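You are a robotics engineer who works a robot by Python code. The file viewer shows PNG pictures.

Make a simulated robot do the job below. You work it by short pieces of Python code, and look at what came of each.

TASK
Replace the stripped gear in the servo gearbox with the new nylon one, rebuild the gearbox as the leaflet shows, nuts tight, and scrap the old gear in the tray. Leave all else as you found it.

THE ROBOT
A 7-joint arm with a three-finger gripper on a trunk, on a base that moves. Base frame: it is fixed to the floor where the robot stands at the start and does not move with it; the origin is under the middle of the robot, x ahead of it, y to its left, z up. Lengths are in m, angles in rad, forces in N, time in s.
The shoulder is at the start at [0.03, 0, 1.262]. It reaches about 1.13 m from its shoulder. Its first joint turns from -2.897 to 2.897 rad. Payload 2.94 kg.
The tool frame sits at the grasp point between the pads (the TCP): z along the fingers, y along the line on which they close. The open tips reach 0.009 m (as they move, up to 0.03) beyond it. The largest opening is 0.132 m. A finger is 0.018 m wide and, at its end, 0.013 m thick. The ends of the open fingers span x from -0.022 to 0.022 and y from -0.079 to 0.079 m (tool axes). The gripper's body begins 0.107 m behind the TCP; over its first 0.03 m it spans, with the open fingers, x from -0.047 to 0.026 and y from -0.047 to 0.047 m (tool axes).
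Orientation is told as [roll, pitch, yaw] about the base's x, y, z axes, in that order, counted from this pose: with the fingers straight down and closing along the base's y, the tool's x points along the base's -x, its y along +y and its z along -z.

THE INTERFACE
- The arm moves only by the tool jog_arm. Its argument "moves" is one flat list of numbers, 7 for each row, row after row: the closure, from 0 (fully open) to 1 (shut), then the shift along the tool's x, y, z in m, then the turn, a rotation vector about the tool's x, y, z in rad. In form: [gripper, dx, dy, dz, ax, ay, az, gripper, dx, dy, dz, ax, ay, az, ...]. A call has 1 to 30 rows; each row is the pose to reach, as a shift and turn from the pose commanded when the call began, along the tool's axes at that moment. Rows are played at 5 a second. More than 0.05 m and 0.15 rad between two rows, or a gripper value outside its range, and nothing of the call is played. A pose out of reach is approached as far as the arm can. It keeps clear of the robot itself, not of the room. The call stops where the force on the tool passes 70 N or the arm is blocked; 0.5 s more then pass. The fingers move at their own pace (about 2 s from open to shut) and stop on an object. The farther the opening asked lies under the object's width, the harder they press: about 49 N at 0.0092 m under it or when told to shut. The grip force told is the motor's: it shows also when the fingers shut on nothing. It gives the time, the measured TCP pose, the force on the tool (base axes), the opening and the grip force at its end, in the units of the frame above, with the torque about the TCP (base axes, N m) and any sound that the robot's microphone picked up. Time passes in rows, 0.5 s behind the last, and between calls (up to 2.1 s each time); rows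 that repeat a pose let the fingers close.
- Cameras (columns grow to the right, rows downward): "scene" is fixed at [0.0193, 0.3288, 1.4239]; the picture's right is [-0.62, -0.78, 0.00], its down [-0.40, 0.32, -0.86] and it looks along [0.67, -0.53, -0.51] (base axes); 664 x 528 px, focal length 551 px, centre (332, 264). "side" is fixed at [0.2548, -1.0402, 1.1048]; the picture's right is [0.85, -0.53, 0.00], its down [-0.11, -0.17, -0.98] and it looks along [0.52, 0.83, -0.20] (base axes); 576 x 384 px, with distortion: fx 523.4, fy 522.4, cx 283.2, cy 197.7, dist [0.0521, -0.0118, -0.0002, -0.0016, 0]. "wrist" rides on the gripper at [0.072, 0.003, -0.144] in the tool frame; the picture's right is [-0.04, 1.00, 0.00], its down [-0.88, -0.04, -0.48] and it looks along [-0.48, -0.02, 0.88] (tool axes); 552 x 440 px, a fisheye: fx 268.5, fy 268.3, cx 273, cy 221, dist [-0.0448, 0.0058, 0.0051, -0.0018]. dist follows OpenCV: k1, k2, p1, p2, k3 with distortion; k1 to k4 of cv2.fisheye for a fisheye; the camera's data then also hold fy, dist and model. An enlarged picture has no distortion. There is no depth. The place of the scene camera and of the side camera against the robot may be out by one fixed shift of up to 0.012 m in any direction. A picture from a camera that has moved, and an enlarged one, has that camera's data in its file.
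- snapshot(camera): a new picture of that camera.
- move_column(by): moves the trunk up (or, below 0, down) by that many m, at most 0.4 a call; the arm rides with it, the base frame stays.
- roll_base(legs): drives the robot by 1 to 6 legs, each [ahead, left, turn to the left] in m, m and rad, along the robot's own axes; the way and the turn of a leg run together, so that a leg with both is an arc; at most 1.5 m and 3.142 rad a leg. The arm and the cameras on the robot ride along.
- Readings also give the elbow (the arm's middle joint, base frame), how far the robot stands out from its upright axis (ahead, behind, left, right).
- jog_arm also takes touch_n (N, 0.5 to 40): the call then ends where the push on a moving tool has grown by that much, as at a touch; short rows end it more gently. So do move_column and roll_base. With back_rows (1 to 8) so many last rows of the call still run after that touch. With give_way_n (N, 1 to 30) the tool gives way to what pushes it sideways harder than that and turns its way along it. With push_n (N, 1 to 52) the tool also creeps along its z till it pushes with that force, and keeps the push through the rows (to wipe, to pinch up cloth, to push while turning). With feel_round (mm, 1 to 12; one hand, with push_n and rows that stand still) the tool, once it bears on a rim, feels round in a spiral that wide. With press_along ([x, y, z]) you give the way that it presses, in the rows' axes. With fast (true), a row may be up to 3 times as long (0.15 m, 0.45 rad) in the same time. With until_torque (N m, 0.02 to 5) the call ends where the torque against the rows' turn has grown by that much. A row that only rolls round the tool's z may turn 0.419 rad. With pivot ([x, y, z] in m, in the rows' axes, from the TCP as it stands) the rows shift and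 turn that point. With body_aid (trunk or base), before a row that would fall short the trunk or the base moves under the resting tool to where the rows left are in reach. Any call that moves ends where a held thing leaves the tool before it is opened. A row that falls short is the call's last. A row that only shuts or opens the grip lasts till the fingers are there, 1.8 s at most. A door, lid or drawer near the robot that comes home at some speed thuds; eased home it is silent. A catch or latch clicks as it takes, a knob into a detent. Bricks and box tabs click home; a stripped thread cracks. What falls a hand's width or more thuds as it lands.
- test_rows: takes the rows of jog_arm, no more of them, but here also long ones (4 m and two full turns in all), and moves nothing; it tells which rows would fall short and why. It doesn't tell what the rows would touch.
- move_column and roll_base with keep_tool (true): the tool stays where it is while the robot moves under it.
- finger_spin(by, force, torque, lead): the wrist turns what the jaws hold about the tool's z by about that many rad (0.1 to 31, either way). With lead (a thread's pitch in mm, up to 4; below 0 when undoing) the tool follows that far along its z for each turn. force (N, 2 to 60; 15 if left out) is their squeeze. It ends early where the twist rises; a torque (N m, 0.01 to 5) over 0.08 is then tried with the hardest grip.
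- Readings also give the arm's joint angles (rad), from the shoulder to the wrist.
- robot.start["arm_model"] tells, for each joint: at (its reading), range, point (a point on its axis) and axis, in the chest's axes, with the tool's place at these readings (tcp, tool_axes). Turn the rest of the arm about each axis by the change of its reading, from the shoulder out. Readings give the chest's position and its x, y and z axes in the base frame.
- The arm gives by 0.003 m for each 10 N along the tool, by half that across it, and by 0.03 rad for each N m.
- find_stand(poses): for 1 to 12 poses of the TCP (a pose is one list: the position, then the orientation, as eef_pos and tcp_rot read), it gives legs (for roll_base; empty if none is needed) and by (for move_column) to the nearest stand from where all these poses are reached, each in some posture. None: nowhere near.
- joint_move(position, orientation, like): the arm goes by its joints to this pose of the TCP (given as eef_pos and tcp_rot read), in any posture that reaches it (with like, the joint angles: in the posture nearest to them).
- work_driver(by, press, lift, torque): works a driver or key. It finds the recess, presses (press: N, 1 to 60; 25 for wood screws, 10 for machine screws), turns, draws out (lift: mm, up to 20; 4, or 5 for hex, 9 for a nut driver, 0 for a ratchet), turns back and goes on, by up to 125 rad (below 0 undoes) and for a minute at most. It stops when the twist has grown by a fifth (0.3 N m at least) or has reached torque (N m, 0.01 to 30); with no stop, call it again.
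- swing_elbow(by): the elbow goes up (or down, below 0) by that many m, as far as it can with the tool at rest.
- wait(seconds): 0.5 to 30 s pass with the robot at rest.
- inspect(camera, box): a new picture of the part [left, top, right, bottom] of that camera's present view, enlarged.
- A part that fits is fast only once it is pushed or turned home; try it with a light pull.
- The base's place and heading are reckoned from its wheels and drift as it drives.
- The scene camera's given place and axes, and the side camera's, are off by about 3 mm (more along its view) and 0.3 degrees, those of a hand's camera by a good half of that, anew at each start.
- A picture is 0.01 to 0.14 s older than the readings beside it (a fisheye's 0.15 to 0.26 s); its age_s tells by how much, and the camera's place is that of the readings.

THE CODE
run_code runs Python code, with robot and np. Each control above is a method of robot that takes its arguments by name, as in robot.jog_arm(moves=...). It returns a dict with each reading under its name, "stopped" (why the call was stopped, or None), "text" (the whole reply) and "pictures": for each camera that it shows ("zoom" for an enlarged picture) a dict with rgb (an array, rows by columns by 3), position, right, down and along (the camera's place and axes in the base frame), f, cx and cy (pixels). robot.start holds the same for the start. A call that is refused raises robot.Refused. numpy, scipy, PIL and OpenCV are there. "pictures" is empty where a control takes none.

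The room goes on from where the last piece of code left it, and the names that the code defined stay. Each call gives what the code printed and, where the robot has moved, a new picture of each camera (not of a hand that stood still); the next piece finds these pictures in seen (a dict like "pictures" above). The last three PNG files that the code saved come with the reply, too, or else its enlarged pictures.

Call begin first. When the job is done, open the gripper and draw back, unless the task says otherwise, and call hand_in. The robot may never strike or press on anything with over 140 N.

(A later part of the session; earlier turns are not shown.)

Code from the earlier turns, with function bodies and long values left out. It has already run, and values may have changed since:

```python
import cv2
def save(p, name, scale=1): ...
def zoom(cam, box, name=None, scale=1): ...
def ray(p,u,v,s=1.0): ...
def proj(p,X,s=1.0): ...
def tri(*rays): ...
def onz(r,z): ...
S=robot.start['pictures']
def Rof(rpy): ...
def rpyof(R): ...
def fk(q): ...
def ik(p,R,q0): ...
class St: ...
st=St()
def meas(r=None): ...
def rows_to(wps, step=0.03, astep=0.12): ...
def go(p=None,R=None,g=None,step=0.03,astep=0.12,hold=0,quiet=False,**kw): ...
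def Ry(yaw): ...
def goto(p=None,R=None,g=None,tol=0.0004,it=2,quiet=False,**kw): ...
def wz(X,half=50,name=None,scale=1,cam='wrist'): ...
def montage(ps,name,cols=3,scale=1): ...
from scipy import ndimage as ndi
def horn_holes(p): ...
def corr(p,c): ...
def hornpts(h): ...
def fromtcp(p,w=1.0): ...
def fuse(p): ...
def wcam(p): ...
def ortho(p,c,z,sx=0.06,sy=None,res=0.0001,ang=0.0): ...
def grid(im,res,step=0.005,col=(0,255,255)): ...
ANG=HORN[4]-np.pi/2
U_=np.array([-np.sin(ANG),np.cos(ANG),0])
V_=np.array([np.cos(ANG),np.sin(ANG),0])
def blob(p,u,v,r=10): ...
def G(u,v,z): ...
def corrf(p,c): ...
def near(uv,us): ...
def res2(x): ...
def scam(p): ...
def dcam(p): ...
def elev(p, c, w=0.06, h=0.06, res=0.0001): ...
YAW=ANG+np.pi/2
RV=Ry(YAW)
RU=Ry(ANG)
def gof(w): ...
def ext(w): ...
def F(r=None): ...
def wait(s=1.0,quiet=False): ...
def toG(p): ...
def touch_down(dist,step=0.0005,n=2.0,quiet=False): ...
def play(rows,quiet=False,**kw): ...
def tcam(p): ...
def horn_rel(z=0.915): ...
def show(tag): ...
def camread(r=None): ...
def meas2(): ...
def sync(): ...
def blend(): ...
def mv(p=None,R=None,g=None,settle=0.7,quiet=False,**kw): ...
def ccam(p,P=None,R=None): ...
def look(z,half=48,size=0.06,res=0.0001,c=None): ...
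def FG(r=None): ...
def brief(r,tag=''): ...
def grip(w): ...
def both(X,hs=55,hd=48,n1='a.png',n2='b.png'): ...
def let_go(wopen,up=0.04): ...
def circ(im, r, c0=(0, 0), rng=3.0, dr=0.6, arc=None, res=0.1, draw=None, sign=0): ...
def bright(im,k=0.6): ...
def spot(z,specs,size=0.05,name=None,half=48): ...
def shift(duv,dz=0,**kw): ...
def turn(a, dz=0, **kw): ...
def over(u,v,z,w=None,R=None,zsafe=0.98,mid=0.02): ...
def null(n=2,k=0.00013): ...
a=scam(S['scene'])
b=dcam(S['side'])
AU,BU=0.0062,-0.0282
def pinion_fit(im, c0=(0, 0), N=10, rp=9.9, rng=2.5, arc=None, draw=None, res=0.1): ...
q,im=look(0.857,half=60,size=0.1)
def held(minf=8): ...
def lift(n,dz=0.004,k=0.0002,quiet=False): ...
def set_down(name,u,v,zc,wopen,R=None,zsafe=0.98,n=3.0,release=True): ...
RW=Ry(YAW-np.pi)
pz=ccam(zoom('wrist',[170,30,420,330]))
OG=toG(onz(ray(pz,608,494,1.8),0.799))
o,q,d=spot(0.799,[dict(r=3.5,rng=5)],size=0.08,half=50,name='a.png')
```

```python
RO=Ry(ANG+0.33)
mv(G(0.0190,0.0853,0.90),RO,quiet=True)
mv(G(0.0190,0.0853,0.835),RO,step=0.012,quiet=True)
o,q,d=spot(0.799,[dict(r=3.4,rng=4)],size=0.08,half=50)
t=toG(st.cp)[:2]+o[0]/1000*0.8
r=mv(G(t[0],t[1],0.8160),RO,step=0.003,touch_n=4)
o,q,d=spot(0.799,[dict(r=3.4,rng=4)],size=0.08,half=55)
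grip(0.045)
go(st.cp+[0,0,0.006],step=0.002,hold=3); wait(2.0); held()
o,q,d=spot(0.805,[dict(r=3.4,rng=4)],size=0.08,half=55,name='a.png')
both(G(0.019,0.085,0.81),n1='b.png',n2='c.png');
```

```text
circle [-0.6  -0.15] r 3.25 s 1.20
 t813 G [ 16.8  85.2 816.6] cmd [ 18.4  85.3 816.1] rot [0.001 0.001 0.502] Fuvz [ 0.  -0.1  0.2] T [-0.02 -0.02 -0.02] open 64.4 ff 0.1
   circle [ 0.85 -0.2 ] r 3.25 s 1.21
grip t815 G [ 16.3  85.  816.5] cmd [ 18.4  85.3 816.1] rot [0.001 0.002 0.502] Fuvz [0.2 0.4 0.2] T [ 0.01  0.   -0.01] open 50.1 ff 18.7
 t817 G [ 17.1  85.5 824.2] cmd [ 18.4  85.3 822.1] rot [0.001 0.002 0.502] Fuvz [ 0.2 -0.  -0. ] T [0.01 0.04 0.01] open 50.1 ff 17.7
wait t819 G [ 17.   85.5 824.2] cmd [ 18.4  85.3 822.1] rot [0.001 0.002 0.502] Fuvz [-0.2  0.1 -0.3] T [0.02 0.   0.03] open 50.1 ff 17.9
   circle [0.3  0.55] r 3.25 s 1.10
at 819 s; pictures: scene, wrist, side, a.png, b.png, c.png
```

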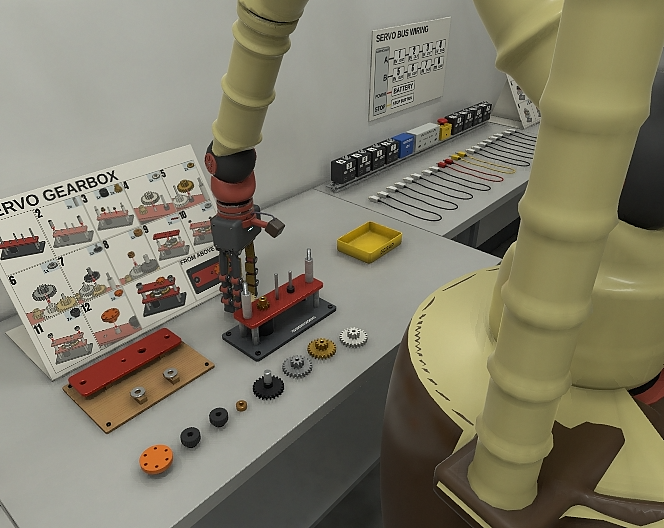

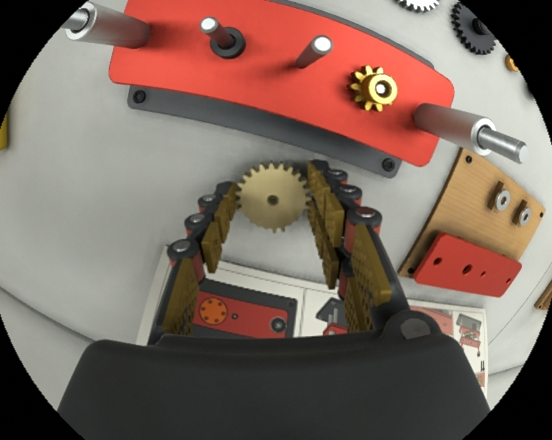

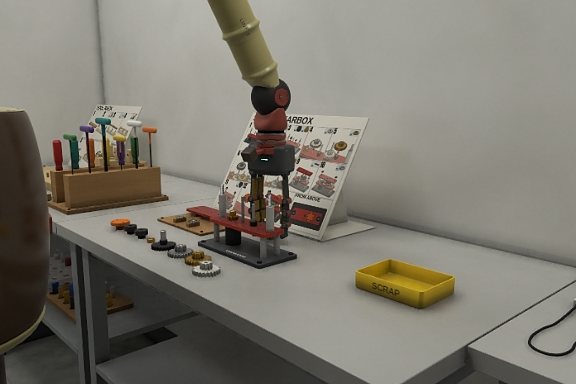

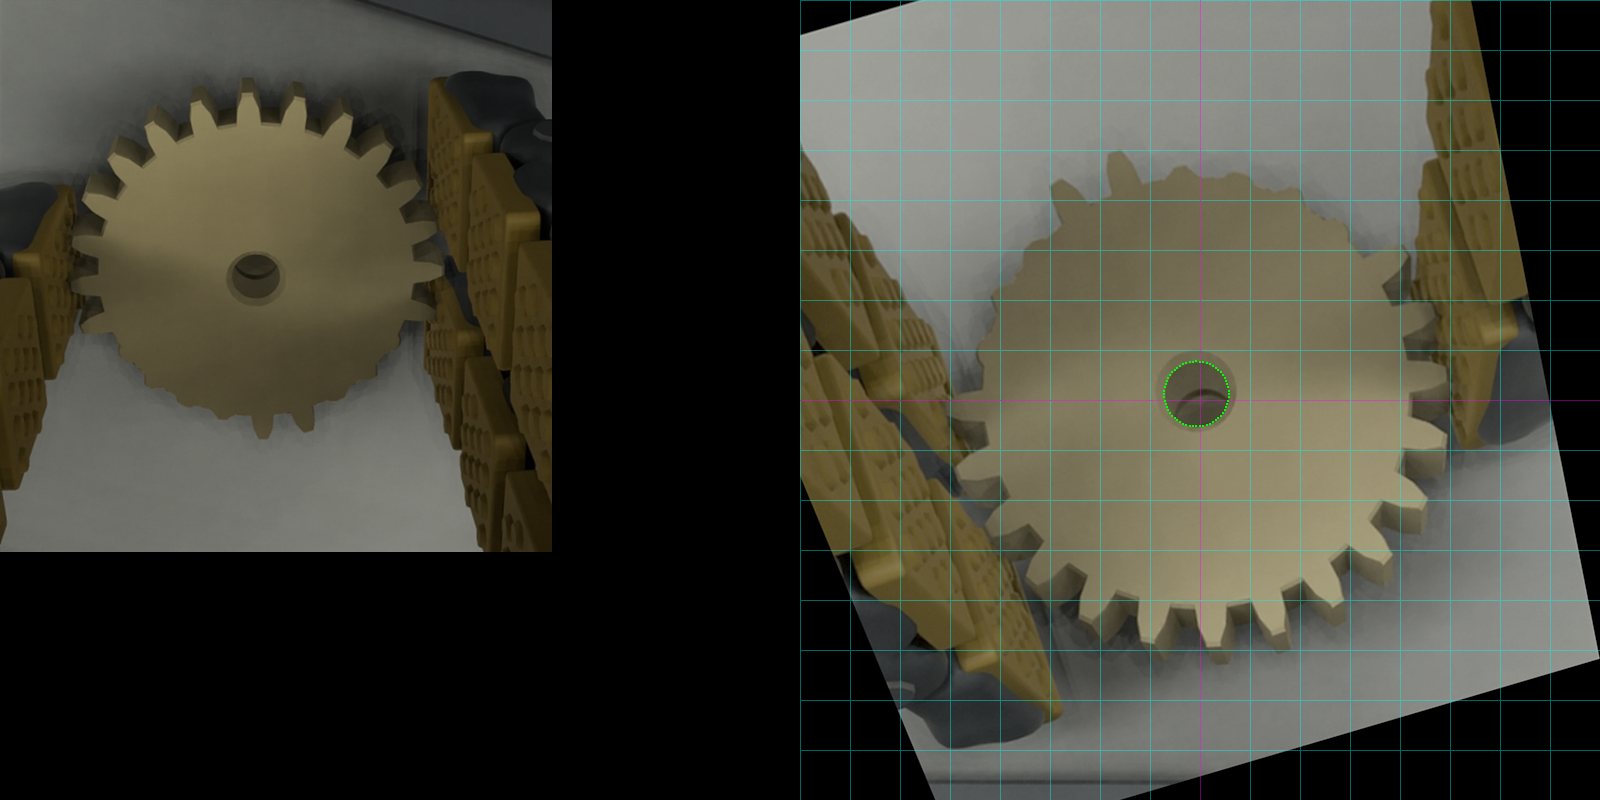

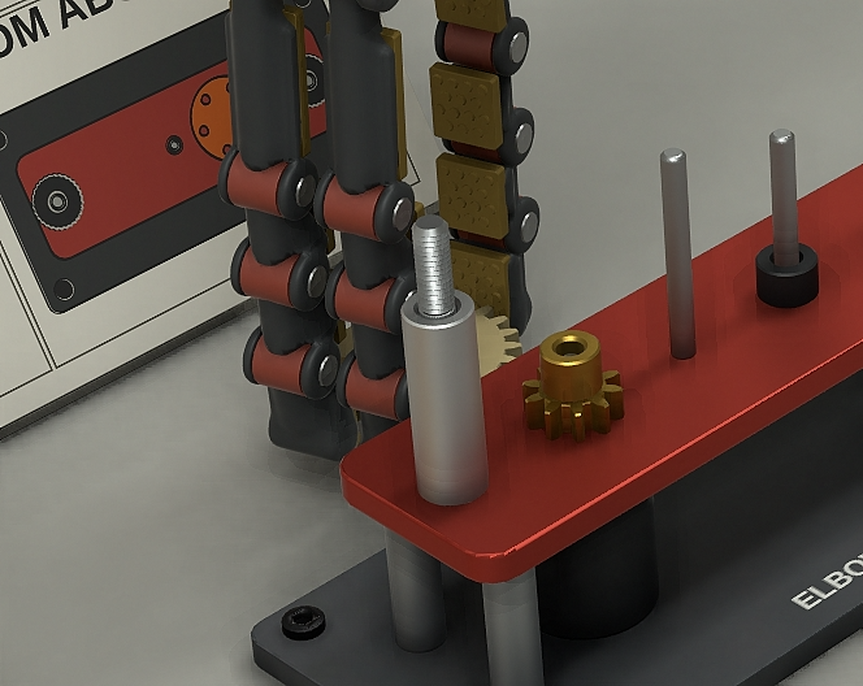

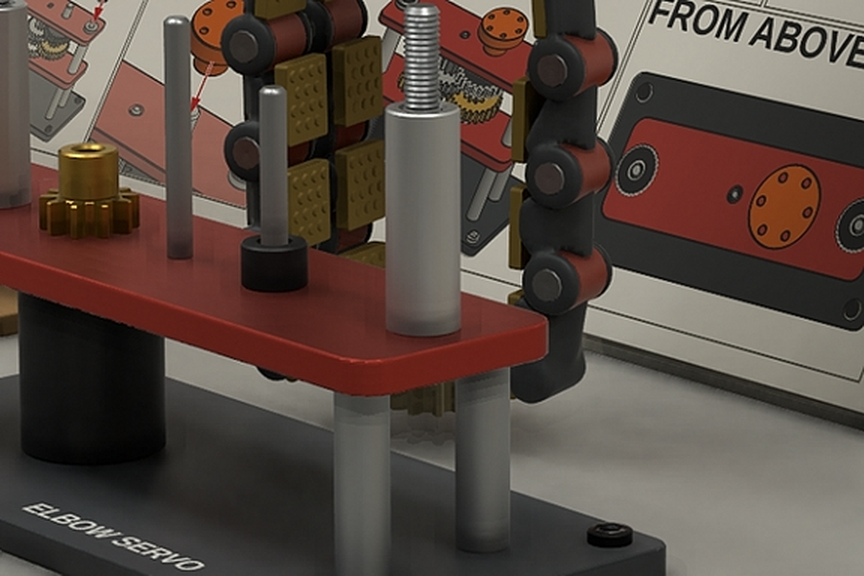

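```python
a=scam(S['scene']); b=dcam(S['side'])
TC=np.mean([onz(ray(a,*uv),0.803) for uv in [(337,240),(369,221),(403,234),(369,255)]],0); t=toG(TC); print(TC,t)
go([st.cp[0],st.cp[1],0.96],step=0.015,quiet=True); held()
go(G(t[0],t[1],0.96),RU,step=0.02); held()
mv(G(t[0],t[1],0.87),RU,step=0.015); held()
q,im=look(0.803,half=130,size=0.18,res=0.0003); montage([q['rgb'],grid(im,0.0003,0.01)],'a.png',2)
```

```text
[ 0.8464 -0.4583  0.803 ] [-0.3522  0.0663  0.803 ]
 t826 G [-352.7   67.3  958.6] cmd [-352.2   66.3  960. ] rot [-0.003  0.     0.174] Fuvz [ 0.7  0.  -0.4] T [-0.02  0.05  0.01] open 50.1 ff 18.1
 t829 G [-353.8   64.2  870.1] cmd [-352.3   65.9  870.1] rot [-0.003  0.     0.174] Fuvz [-0.3  0.1 -0.4] T [0.01 0.02 0.01] open 50.1 ff 18.2
at 829 s; pictures: scene, wrist, side, a.png
```

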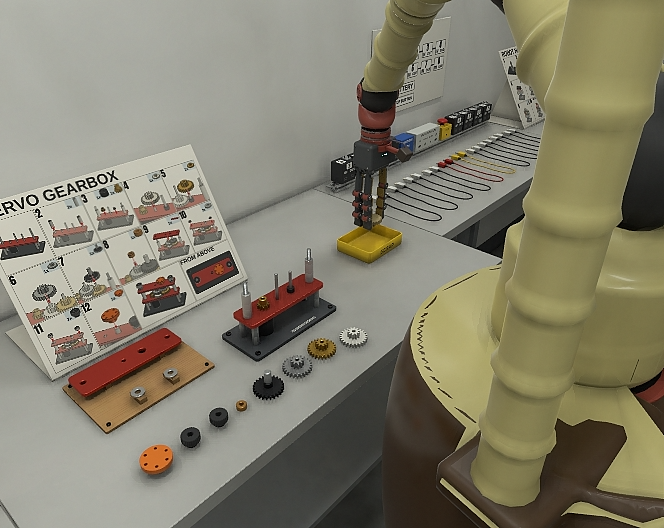

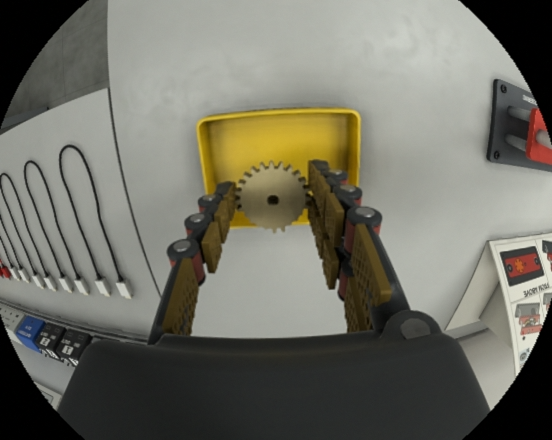

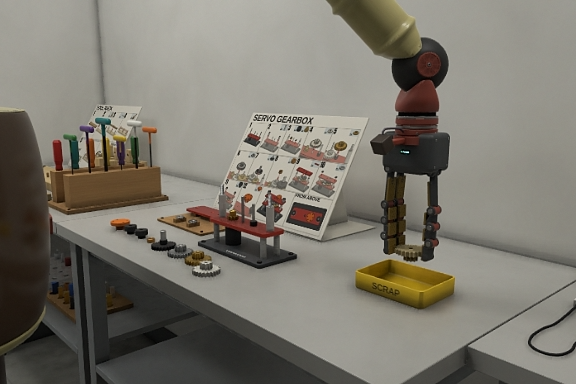

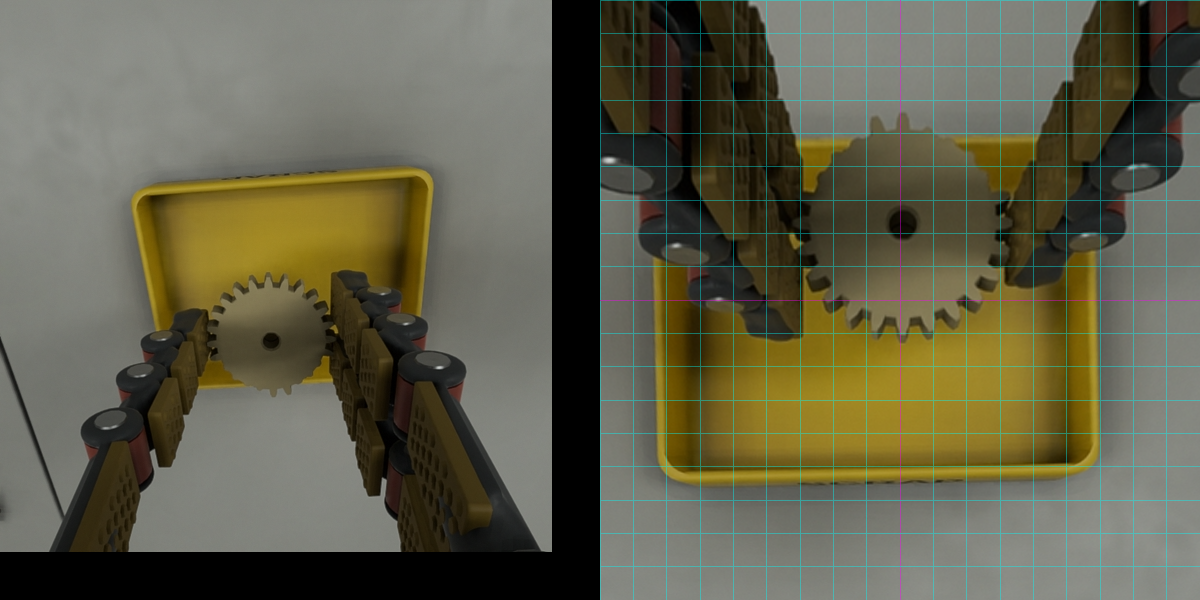

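```python
t2=toG(st.cp)+[0.007,-0.002,0]
mv(G(t2[0],t2[1],0.828),RU,step=0.008,touch_n=5); held()
r=touch_down(0.014,n=3.0); wait(0.7)
if r['stopped']: let_go(0.062,up=0.06)
save(wz(G(t2[0],t2[1],0.79),110),'b.png',1.3)
NG=toG(onz(ray(scam(S['scene']),351.5,330),0.799)); print(NG)
over(NG[0],NG[1],0.88,0.062)
o,q,d=spot(0.799,[dict(r=4.0,rng=6)],size=0.08,half=55,name='a.png')
```

```text
t832 G [-345.7   63.3  827.9] cmd [-345.3   63.9  827.9] rot [-0.003  0.     0.174] Fuvz [ 0.2 -0.2  0.2] T [0.01 0.04 0.03] open 50.1 ff 17.5
 t836 G [-345.    65.3  821.3] cmd [-345.3   63.9  821.3] rot [-0.001  0.     0.174] Fuvz [-0.1  0.3  0.8] T [-0.01 -0.01  0.01] open 50.1 ff 18.3
    >> stopped in row 19: the force on the tool changed by as much as was asked; the commanded pose now lies on the row's line, as far along as the tool got
wait t837 G [-344.9   65.3  821.3] cmd [-345.3   63.9  821.3] rot [-0.001  0.     0.174] Fuvz [-0.   0.3  0.8] T [0. 0. 0.] open 50.1 ff 17.9
open t839 G [-345.4   65.6  821.2] cmd [-345.3   63.9  821.3] rot [-0.001  0.     0.174] Fuvz [-0.2  0.4  0.4] T [0.02 0.   0.03] open 62.0 ff 0.1
[-0.0551 -0.1272  0.799 ]
 t850 G [ -56.9 -128.3  879.8] cmd [ -55.2 -127.3  880. ] rot [ 0.001 -0.003  1.739] Fuvz [-0.1  0.2 -0.1] T [-0.01  0.    0.  ] open 62.0 ff 0.1
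   circle [ 0.  -4.5] r 3.25 s 1.31
at 850 s; pictures: scene, wrist, side, b.png, a.png
```

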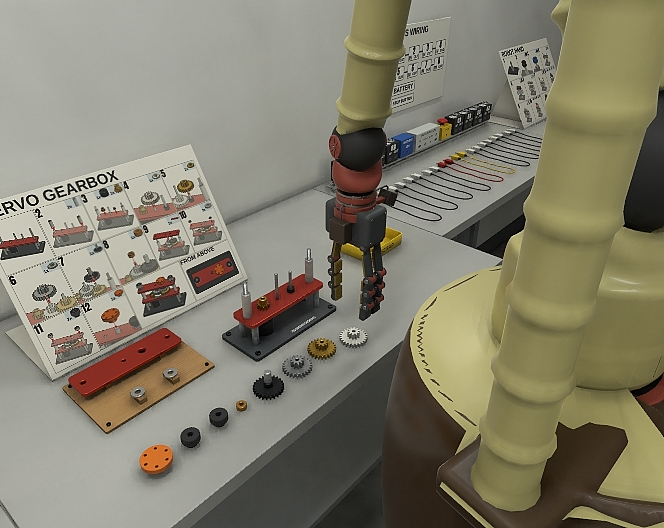

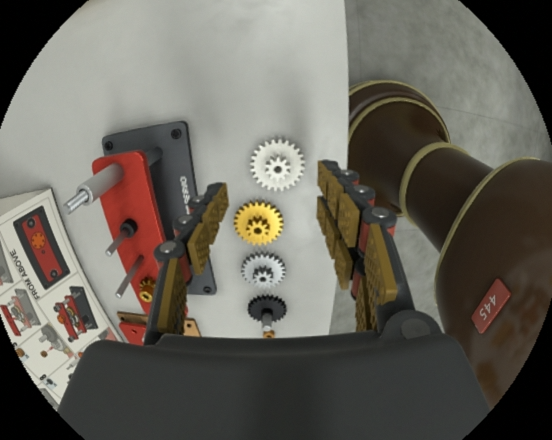

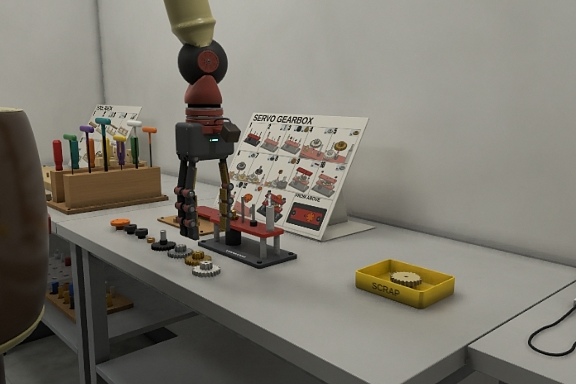

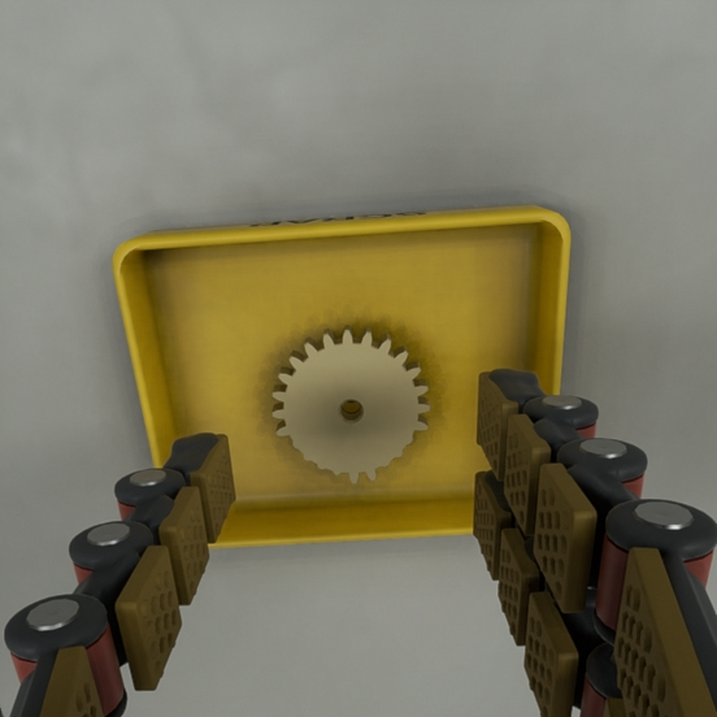

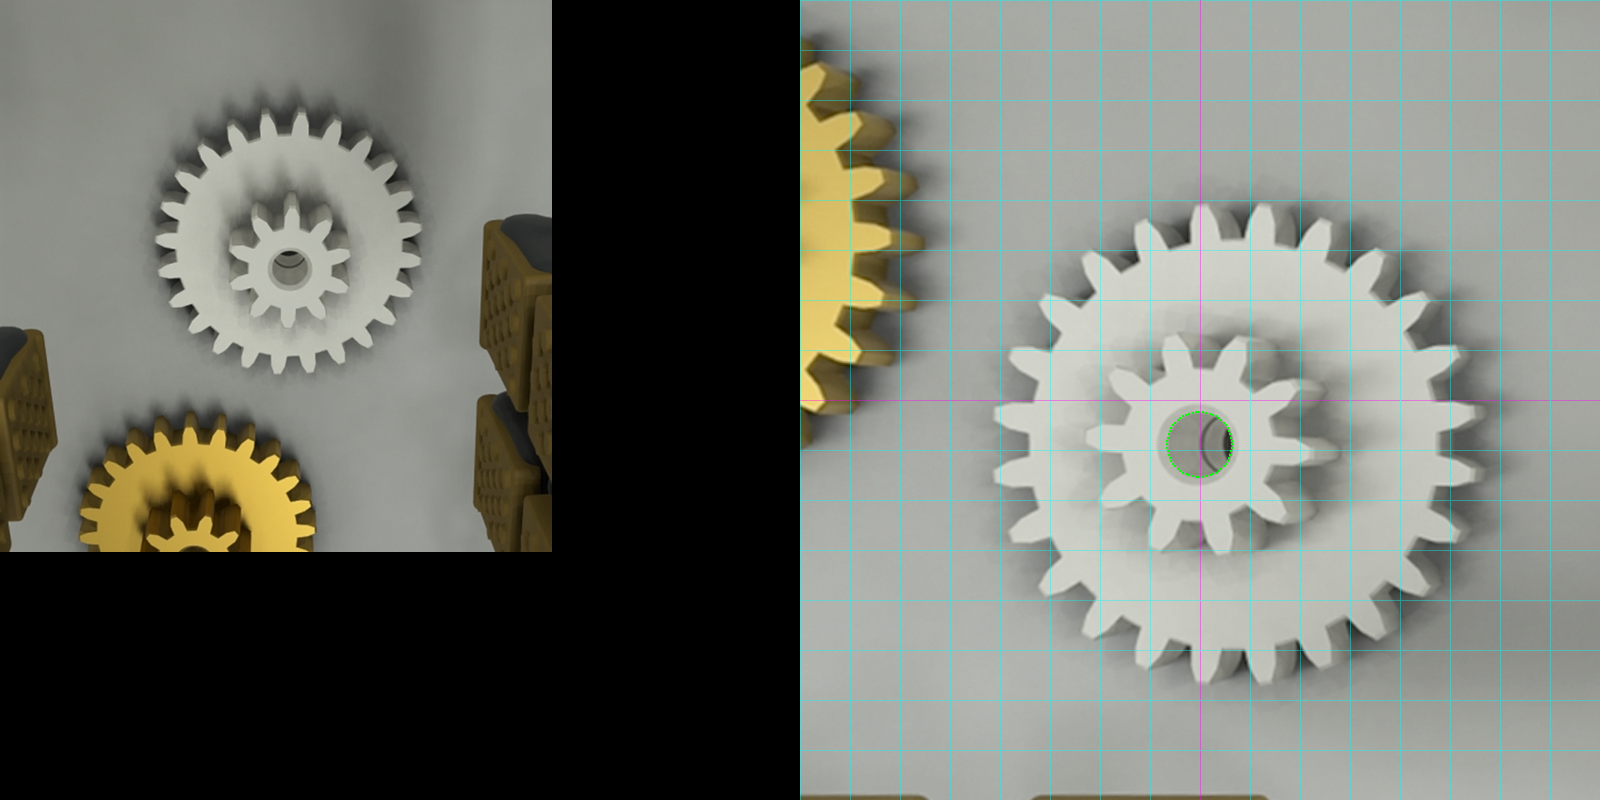

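```python
def phase(im,c,r,N,res=0.1,arc=None):
    n,m=im.shape[:2]; a=np.radians(np.arange(0,360,0.5))
    if arc is not None: a=np.radians(np.concatenate([np.arange(a0,a1,0.5) for a0,a1 in arc]))
    g=im.astype(float).mean(2); vals=0
    for rr in (r-0.5,r,r+0.5):
        x=(m/2-0.5)-(c[0]+rr*np.cos(a))/res; y=(n/2-0.5)-(c[1]+rr*np.sin(a))/res
        vals=vals+ndi.map_coordinates(g,[y,x],order=1)
    z=np.mean((vals-vals.mean())*np.exp(1j*N*a))
    return np.degrees(np.angle(z))/N
def draw_gear(d,c,ph,N,r0,r1,col=(255,0,0),res=0.1):
    n,m=d.shape[:2]
    for k in range(N):
        t=np.radians(ph+360/N*k)
        P=[(int(round(m/2-0.5-(c[0]+r*np.cos(t))/res)),int(round(n/2-0.5-(c[1]+r*np.sin(t))/res))) for r in (r0,r1)]
        cv2.line(d,P[0],P[1],col,1)
im=ortho(q,q['ax'],0.787,0.08,0.08,0.0001,ANG); print('wheel phase',phase(im,o[0],23.2,24))
NGc=toG(q['ax'])[:2]+o[0]/1000; print(NGc)
RN=Ry(YAW-np.radians(22.5))
def rim_pick(u,v,R,ztop=0.799,wopen=0.059,wgrip=0.0448,rr=3.9,name='a.png'):
    mv(G(u,v,0.835),R,gof(wopen),step=0.012,quiet=True)
    o,q,d=spot(ztop,[dict(r=rr,dr=0.3)],size=0.07,half=55)
    t=toG(st.cp)[:2]+o[0]/1000*0.6
    mv(G(t[0],t[1],0.8125),R,step=0.004,quiet=True)
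    o,q,d=spot(ztop,[dict(r=rr,dr=0.3)],size=0.07,half=55)
    if np.linalg.norm(o[0])>1.3:
        shift(o[0]*0.5); o,q,d=spot(ztop,[dict(r=rr,dr=0.3)],size=0.07,half=55)
    r=touch_down(0.008,n=3.0,quiet=True); brief(wait(0.7,True),'table' if r['stopped'] else 'NO TOUCH')
    if F()[2]>2.5: go(st.cp+[0,0,0.0004],quiet=True)
    grip(wgrip); z0=st.cp[2]
    o0,q0,d0=spot(ztop,[dict(r=rr,dr=0.3)],size=0.07,half=55)
    go(st.cp+[0,0,0.006],step=0.002,hold=3,quiet=True); brief(wait(2.0,True),'lifted'); held()
    o1,q1,d1=spot(ztop+0.006,[dict(r=rr,dr=0.3)],size=0.07,half=55)
    montage([d0,d1],name,2)
    return z0,o1[0],q1
z0,cin,qin=rim_pick(NGc[0],NGc[1],RN)
both(st.cp-[0,0,0.02],n1='b.png',n2='c.png');
```

```text
wheel phase 7.3402043661683765
[-0.0552 -0.1318]
   circle [-0.8  0.8] r 3.75 s 1.06
   circle [ 1.15 -0.95] r 3.85 s 1.07
   circle [ 0.8 -0.6] r 3.85 s 1.08
table t859 G [ -55.1 -130.7  808.4] cmd [ -55.2 -131.6  808.4] rot [ 0.003 -0.001  1.345] Fuvz [-0.7 -0.5  1.8] T [-0.02 -0.02  0.01] open 59.0 ff 0.1
grip t862 G [ -57.2 -130.9  809.7] cmd [ -55.2 -131.6  808.4] rot [0.003 0.    1.345] Fuvz [ 0.4 -0.   3.4] T [-0.02 -0.02  0.  ] open 50.3 ff 22.2
   circle [-0.35 -0.05] r 3.80 s 1.06
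lifted t865 G [ -56.4 -129.6  816. ] cmd [ -55.2 -131.6  814.4] rot [0.005 0.    1.345] Fuvz [ 0.2  0.  -0. ] T [-0.02  0.03 -0.02] open 50.3 ff 22.5
   circle [-0.3  -0.05] r 3.80 s 1.06
at 865 s; pictures: scene, wrist, side, a.png, b.png, c.png
```

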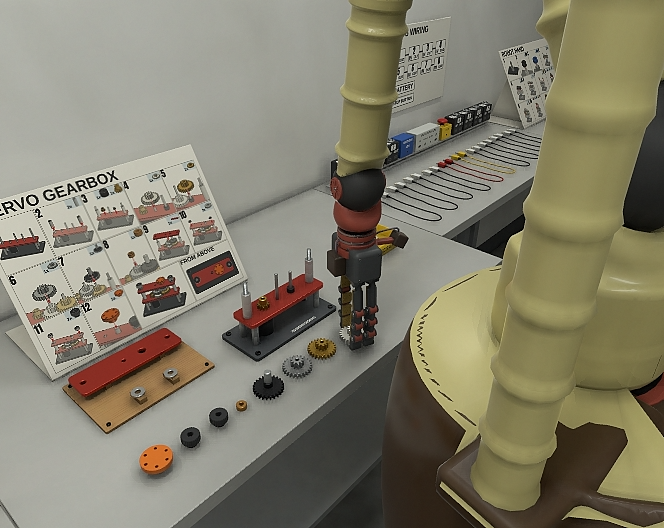

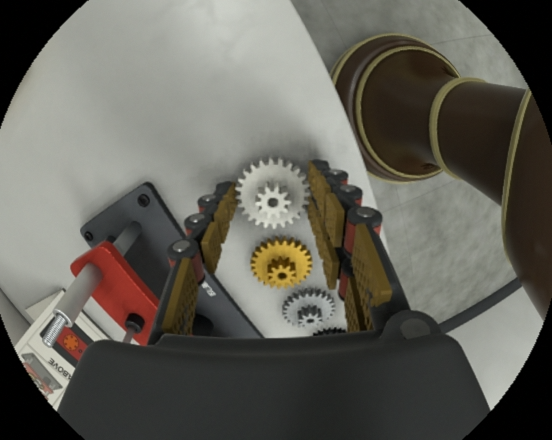

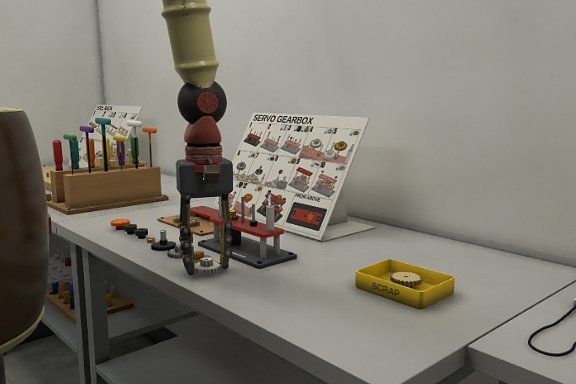

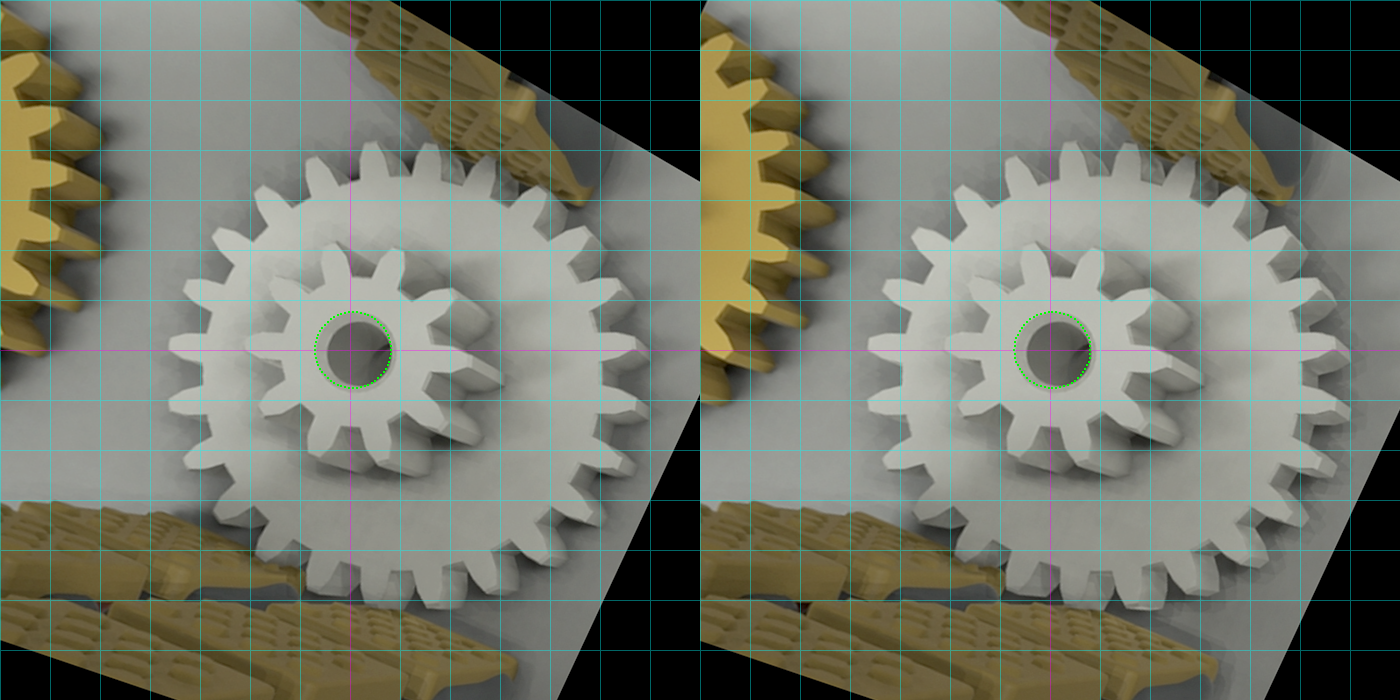

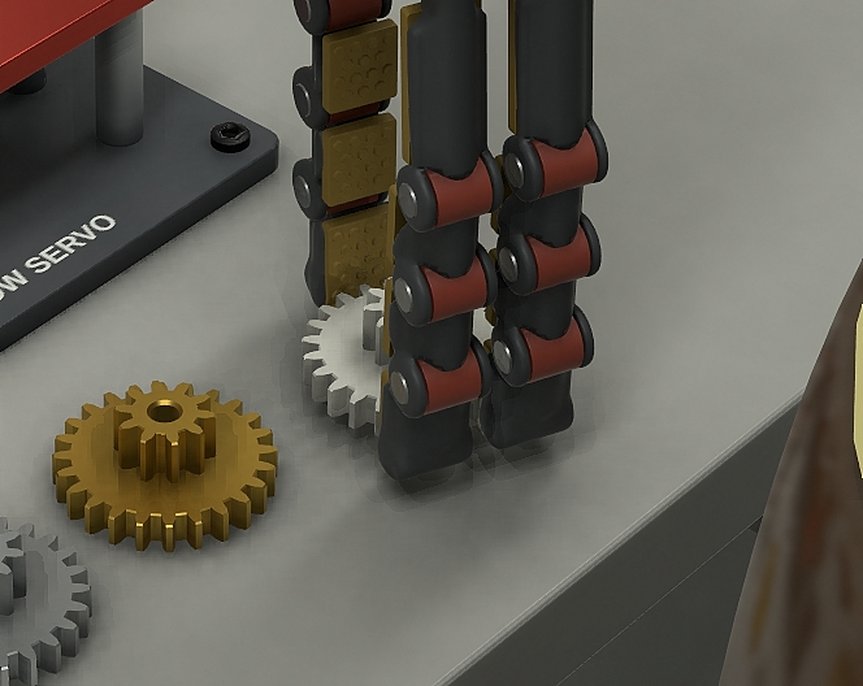

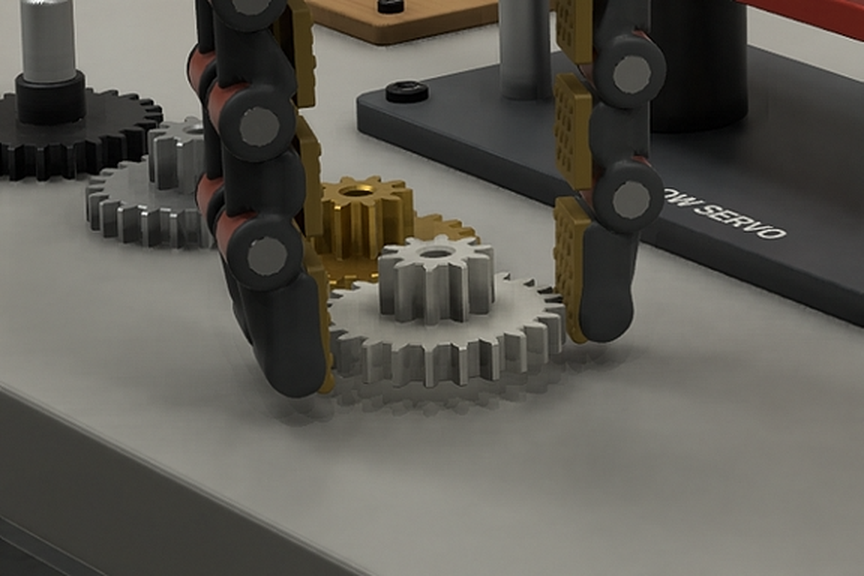

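```python
def carry(u,v,z,R=None,zsafe=0.975):
    R=RV if R is None else R
    held(); c=st.cp.copy(); c[2]=max(zsafe,c[2]); go(c,step=0.015,quiet=True); held()
    go(G(u,v,zsafe),R,step=0.02,astep=0.08,quiet=True); held()
    mv(G(u,v,z+0.012),R,step=0.01,quiet=True); mv(G(u,v,z),R,step=0.004); held()
def feat(q,u,v,z,r,size=0.024,rng=3.0,**kw):
    c=G(u,v,z); im=ortho(q,c,z,size,size,0.0001,ANG); d=grid(bright(im,0.8),0.0001)
    cc,rr,s=circ(im,r,rng=rng,draw=d,**kw)
    return np.array([u,v])*1000+cc,rr,d
def studR():
    q=ccam(wz(G(-0.078,0.0008,0.911),46)); p,rr,d=feat(q,-0.078,0.0008,0.9112,3.0,dr=0.4)
    return p,rr,d
def pinB():
    q=ccam(wz(G(-0.028,0.0008,0.8845),46)); p,rr,d=feat(q,-0.028,0.0008,0.8845,2.0,dr=0.3)
    return p,rr,d
def inhand(dz,r=3.85,dr=0.3,**kw):
    z=st.cp[2]-dz; t=toG(st.cp); q=ccam(wz(st.cp-[0,0,dz],46)); p,rr,d=feat(q,t[0],t[1],z,r,dr=dr,**kw)
    return p,rr,d,q
def fixed_views(u,z,name='c.png',w=0.07,h=0.05):
    a1,b1=both(G(u,0,z),n1=None,n2=None)
    montage([grid(elev(c,G(u,0,z),w,h),0.0001) for c in (b1,a1)],name,2)
    return a1,b1
carry(AU,0.0008,0.9295)
pR,r1,d1=studR(); pB,r2,d2=pinB(); pg,r3,d3,q=inhand(0.0098)
print('studR',pR,r1,'pinB',pB,r2,'gear',pg,r3,'| gear-R',pg-pR,'gear-B',pg-pB)
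montage([d1,d2,d3],'a.png',3,2)
fixed_views(AU,0.90);
```

```text
t874 G [  5.7   1.2 930.3] cmd [  6.2   0.8 929.6] rot [-0.006  0.     1.741] Fuvz [ 0.3 -0.1 -0.7] T [-0.01  0.01  0.01] open 50.3 ff 22.9
studR [-78.25   0.85] 2.9000000000000004 pinB [-28.5   0.7] 2.05 gear [6.063  0.7661] 3.8000000000000003 | gear-R [84.313  -0.0839] gear-B [34.563   0.0661]
at 874 s; pictures: scene, wrist, side, a.png, c.png
```

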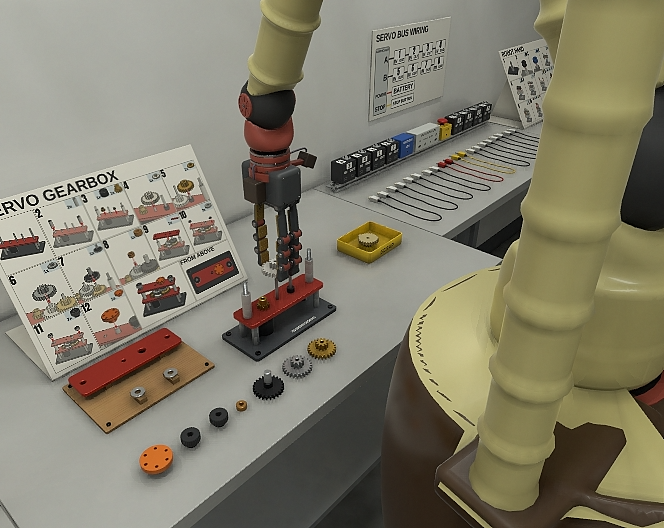

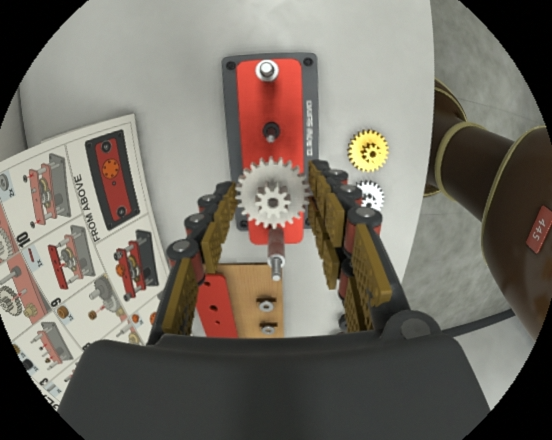

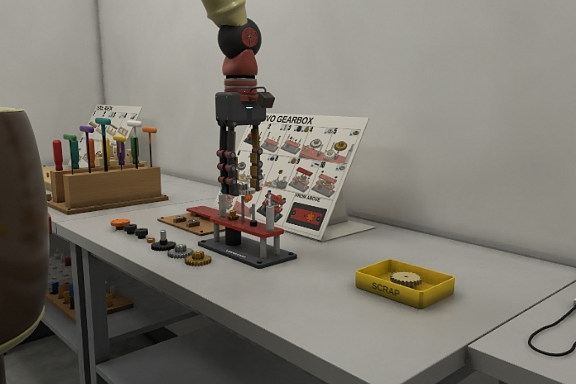

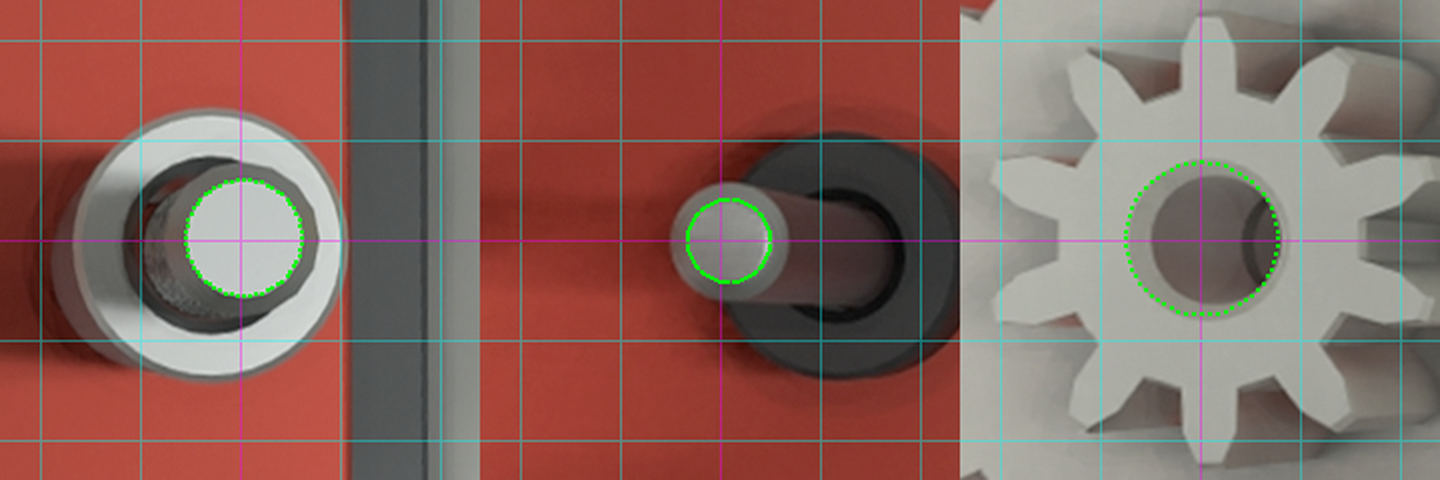

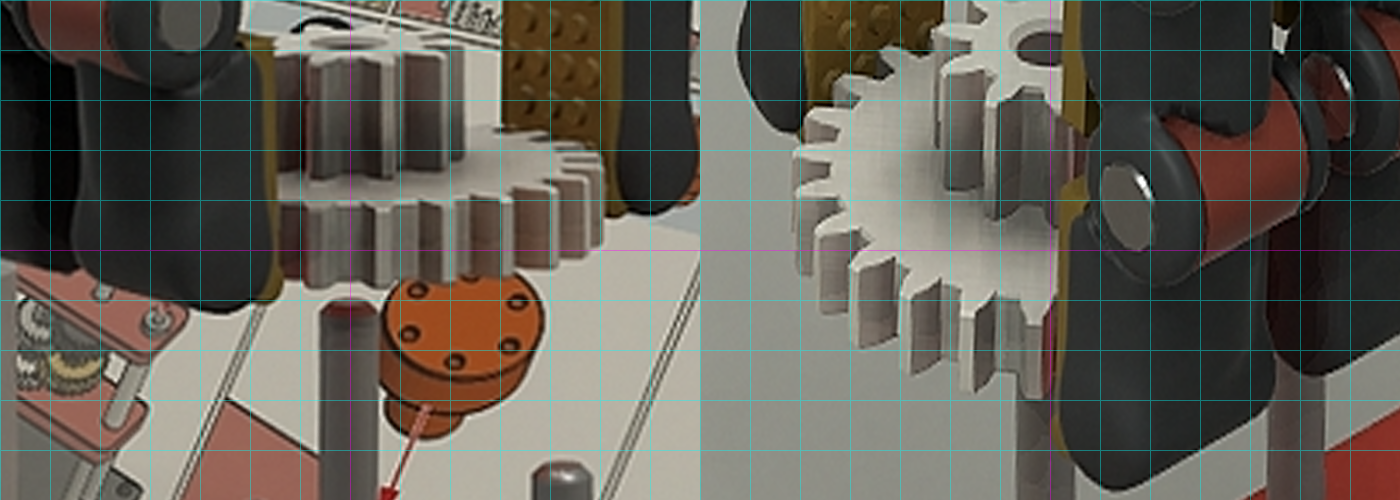

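```python
def insert(z_end,dz=0.002,fmax=3.5,k=0.0002,quiet=False):
    while st.cp[2]>z_end+1e-5:
        f=FG(); d=(U_*f[0]+V_*f[1])*k if np.hypot(f[0],f[1])>1.0 else np.zeros(3)
        if np.linalg.norm(d)>0.0008: d*=0.0008/np.linalg.norm(d)
        s=min(dz,st.cp[2]-z_end)
        r=go(st.cp-[0,0,s]+d,step=0.001,hold=3,quiet=quiet); held()
        if r['stopped'] or F()[2]>fmax: print('resistance at',st.cp[2]); return False
    return True
ok=insert(0.9155,dz=0.0015)
if ok: ok=insert(0.884,dz=0.003)
q,im=look(st.cp[2]-0.0218,half=60,size=0.1); montage([q['rgb'],grid(bright(im),0.0001)[200:800]],'a.png',2)
both(G(0.01,0,0.86),n1='b.png',n2='c.png');
```

```text
t875 G [  6.7  -0.3 930.6] cmd [  6.2   0.8 928.1] rot [-0.006  0.     1.741] Fuvz [-0.1  0.2 -0.3] T [-0.02  0.01  0.01] open 50.3 ff 22.0
 t876 G [  6.3   3.3 925.5] cmd [  6.2   0.8 926.6] rot [-0.006  0.     1.741] Fuvz [ 0.   0.  -0.1] T [ 0.02 -0.03 -0.02] open 50.3 ff 22.2
 t877 G [  5.    0.6 927.2] cmd [  6.2   0.8 925.1] rot [-0.006  0.     1.741] Fuvz [-0.2 -0.5 -0.5] T [ 0.02  0.01 -0.02] open 50.3 ff 22.2
 t878 G [  6.6   1.9 926. ] cmd [  6.2   0.8 923.6] rot [-0.006  0.     1.741] Fuvz [-0.   0.  -0.1] T [ 0.01 -0.02  0.02] open 50.3 ff 22.2
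 t879 G [  5.9  -0.  924.4] cmd [  6.2   0.8 922.1] rot [-0.006  0.     1.741] Fuvz [0.7 0.  0. ] T [ 0.02 -0.01  0.02] open 50.3 ff 23.3
 t880 G [  7.3   1.7 922.9] cmd [  6.2   0.8 920.6] rot [-0.006  0.     1.741] Fuvz [ 0.6 -0.4 -0.5] T [ 0.04  0.04 -0.02] open 50.3 ff 22.2
 t882 G [  6.3   0.3 920.7] cmd [  6.2   0.8 919.1] rot [-0.004  0.     1.741] Fuvz [-0.1 -1.7  0.2] T [-0.03  0.06  0.02] open 50.3 ff 22.6
 t883 G [  6.3  -0.3 920.8] cmd [  6.2   0.4 917.6] rot [-0.007 -0.001  1.741] Fuvz [ 2.2 -0.1  0.8] T [0.09 0.   0.  ] open 50.3 ff 22.7
 t884 G [  6.2   1.8 918.6] cmd [  6.6   0.4 916.1] rot [-0.005  0.001  1.741] Fuvz [-0.  -0.2 -0.1] T [0.   0.05 0.02] open 50.3 ff 22.2
 t885 G [  6.2   1.8 918.6] cmd [  6.6   0.4 915.5] rot [-0.005  0.001  1.741] Fuvz [ 0.  -0.7 -0.2] T [-0.03  0.02  0.02] open 50.3 ff 22.2
 t886 G [  7.2   0.8 914.5] cmd [  6.6   0.4 912.5] rot [-0.005  0.001  1.741] Fuvz [ 0.  -0.7  0. ] T [-0.03  0.02 -0.01] open 50.3 ff 22.0
 t887 G [  6.6   1.  910.8] cmd [  6.6   0.4 909.5] rot [-0.005 -0.001  1.741] Fuvz [ 2.8 -0.   0.5] T [ 0.1   0.02 -0.02] open 50.3 ff 22.1
 t889 G [  6.1   0.5 908.6] cmd [  7.2   0.4 906.5] rot [-0.005  0.001  1.741] Fuvz [-0.3 -0.5 -0.4] T [ 0.01 -0.03 -0.01] open 50.3 ff 22.4
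 t890 G [  7.1   1.3 904.5] cmd [  7.2   0.4 903.5] rot [-0.005  0.001  1.741] Fuvz [-0.1 -0.9 -0.3] T [ 0.02 -0.01  0.03] open 50.3 ff 22.2
 t891 G [  6.2   0.  900.9] cmd [  7.2   0.4 900.5] rot [-0.005  0.001  1.741] Fuvz [-0.4  0.1 -0.2] T [-0.02 -0.02  0.  ] open 50.3 ff 22.1
 t893 G [  6.7   1.2 898.8] cmd [  7.2   0.4 897.5] rot [-0.007  0.     1.741] Fuvz [-2.3 -0.   0.3] T [-0.05  0.    0.01] open 50.3 ff 22.1
 t894 G [  6.    0.3 895.8] cmd [  6.7   0.4 894.5] rot [-0.006  0.     1.741] Fuvz [ 0.5  0.1 -0.3] T [-0.03  0.    0.03] open 50.3 ff 22.1
 t896 G [  6.2   0.2 893.2] cmd [  6.7   0.4 891.5] rot [-0.006  0.     1.741] Fuvz [ 0.1 -1.  -0.4] T [-0.02  0.05  0.01] open 50.3 ff 22.4
 t897 G [  6.2   0.9 890. ] cmd [  6.7   0.2 888.5] rot [-0.006  0.     1.741] Fuvz [-0.  -0.  -0.1] T [-0.04  0.02  0.  ] open 50.3 ff 22.7
 t898 G [  6.2   1.3 887.4] cmd [  6.7   0.2 885.5] rot [-0.006  0.     1.741] Fuvz [ 1.   0.1 -0.3] T [-0.01  0.05  0.06] open 50.3 ff 22.1
 t899 G [  5.6   1.2 885.5] cmd [  6.7   0.2 884. ] rot [-0.006  0.     1.741] Fuvz [ 0.5 -0.1  0.1] T [0.01 0.01 0.01] open 50.3 ff 21.8
at 899 s; pictures: scene, wrist, side, a.png, b.png, c.png
```

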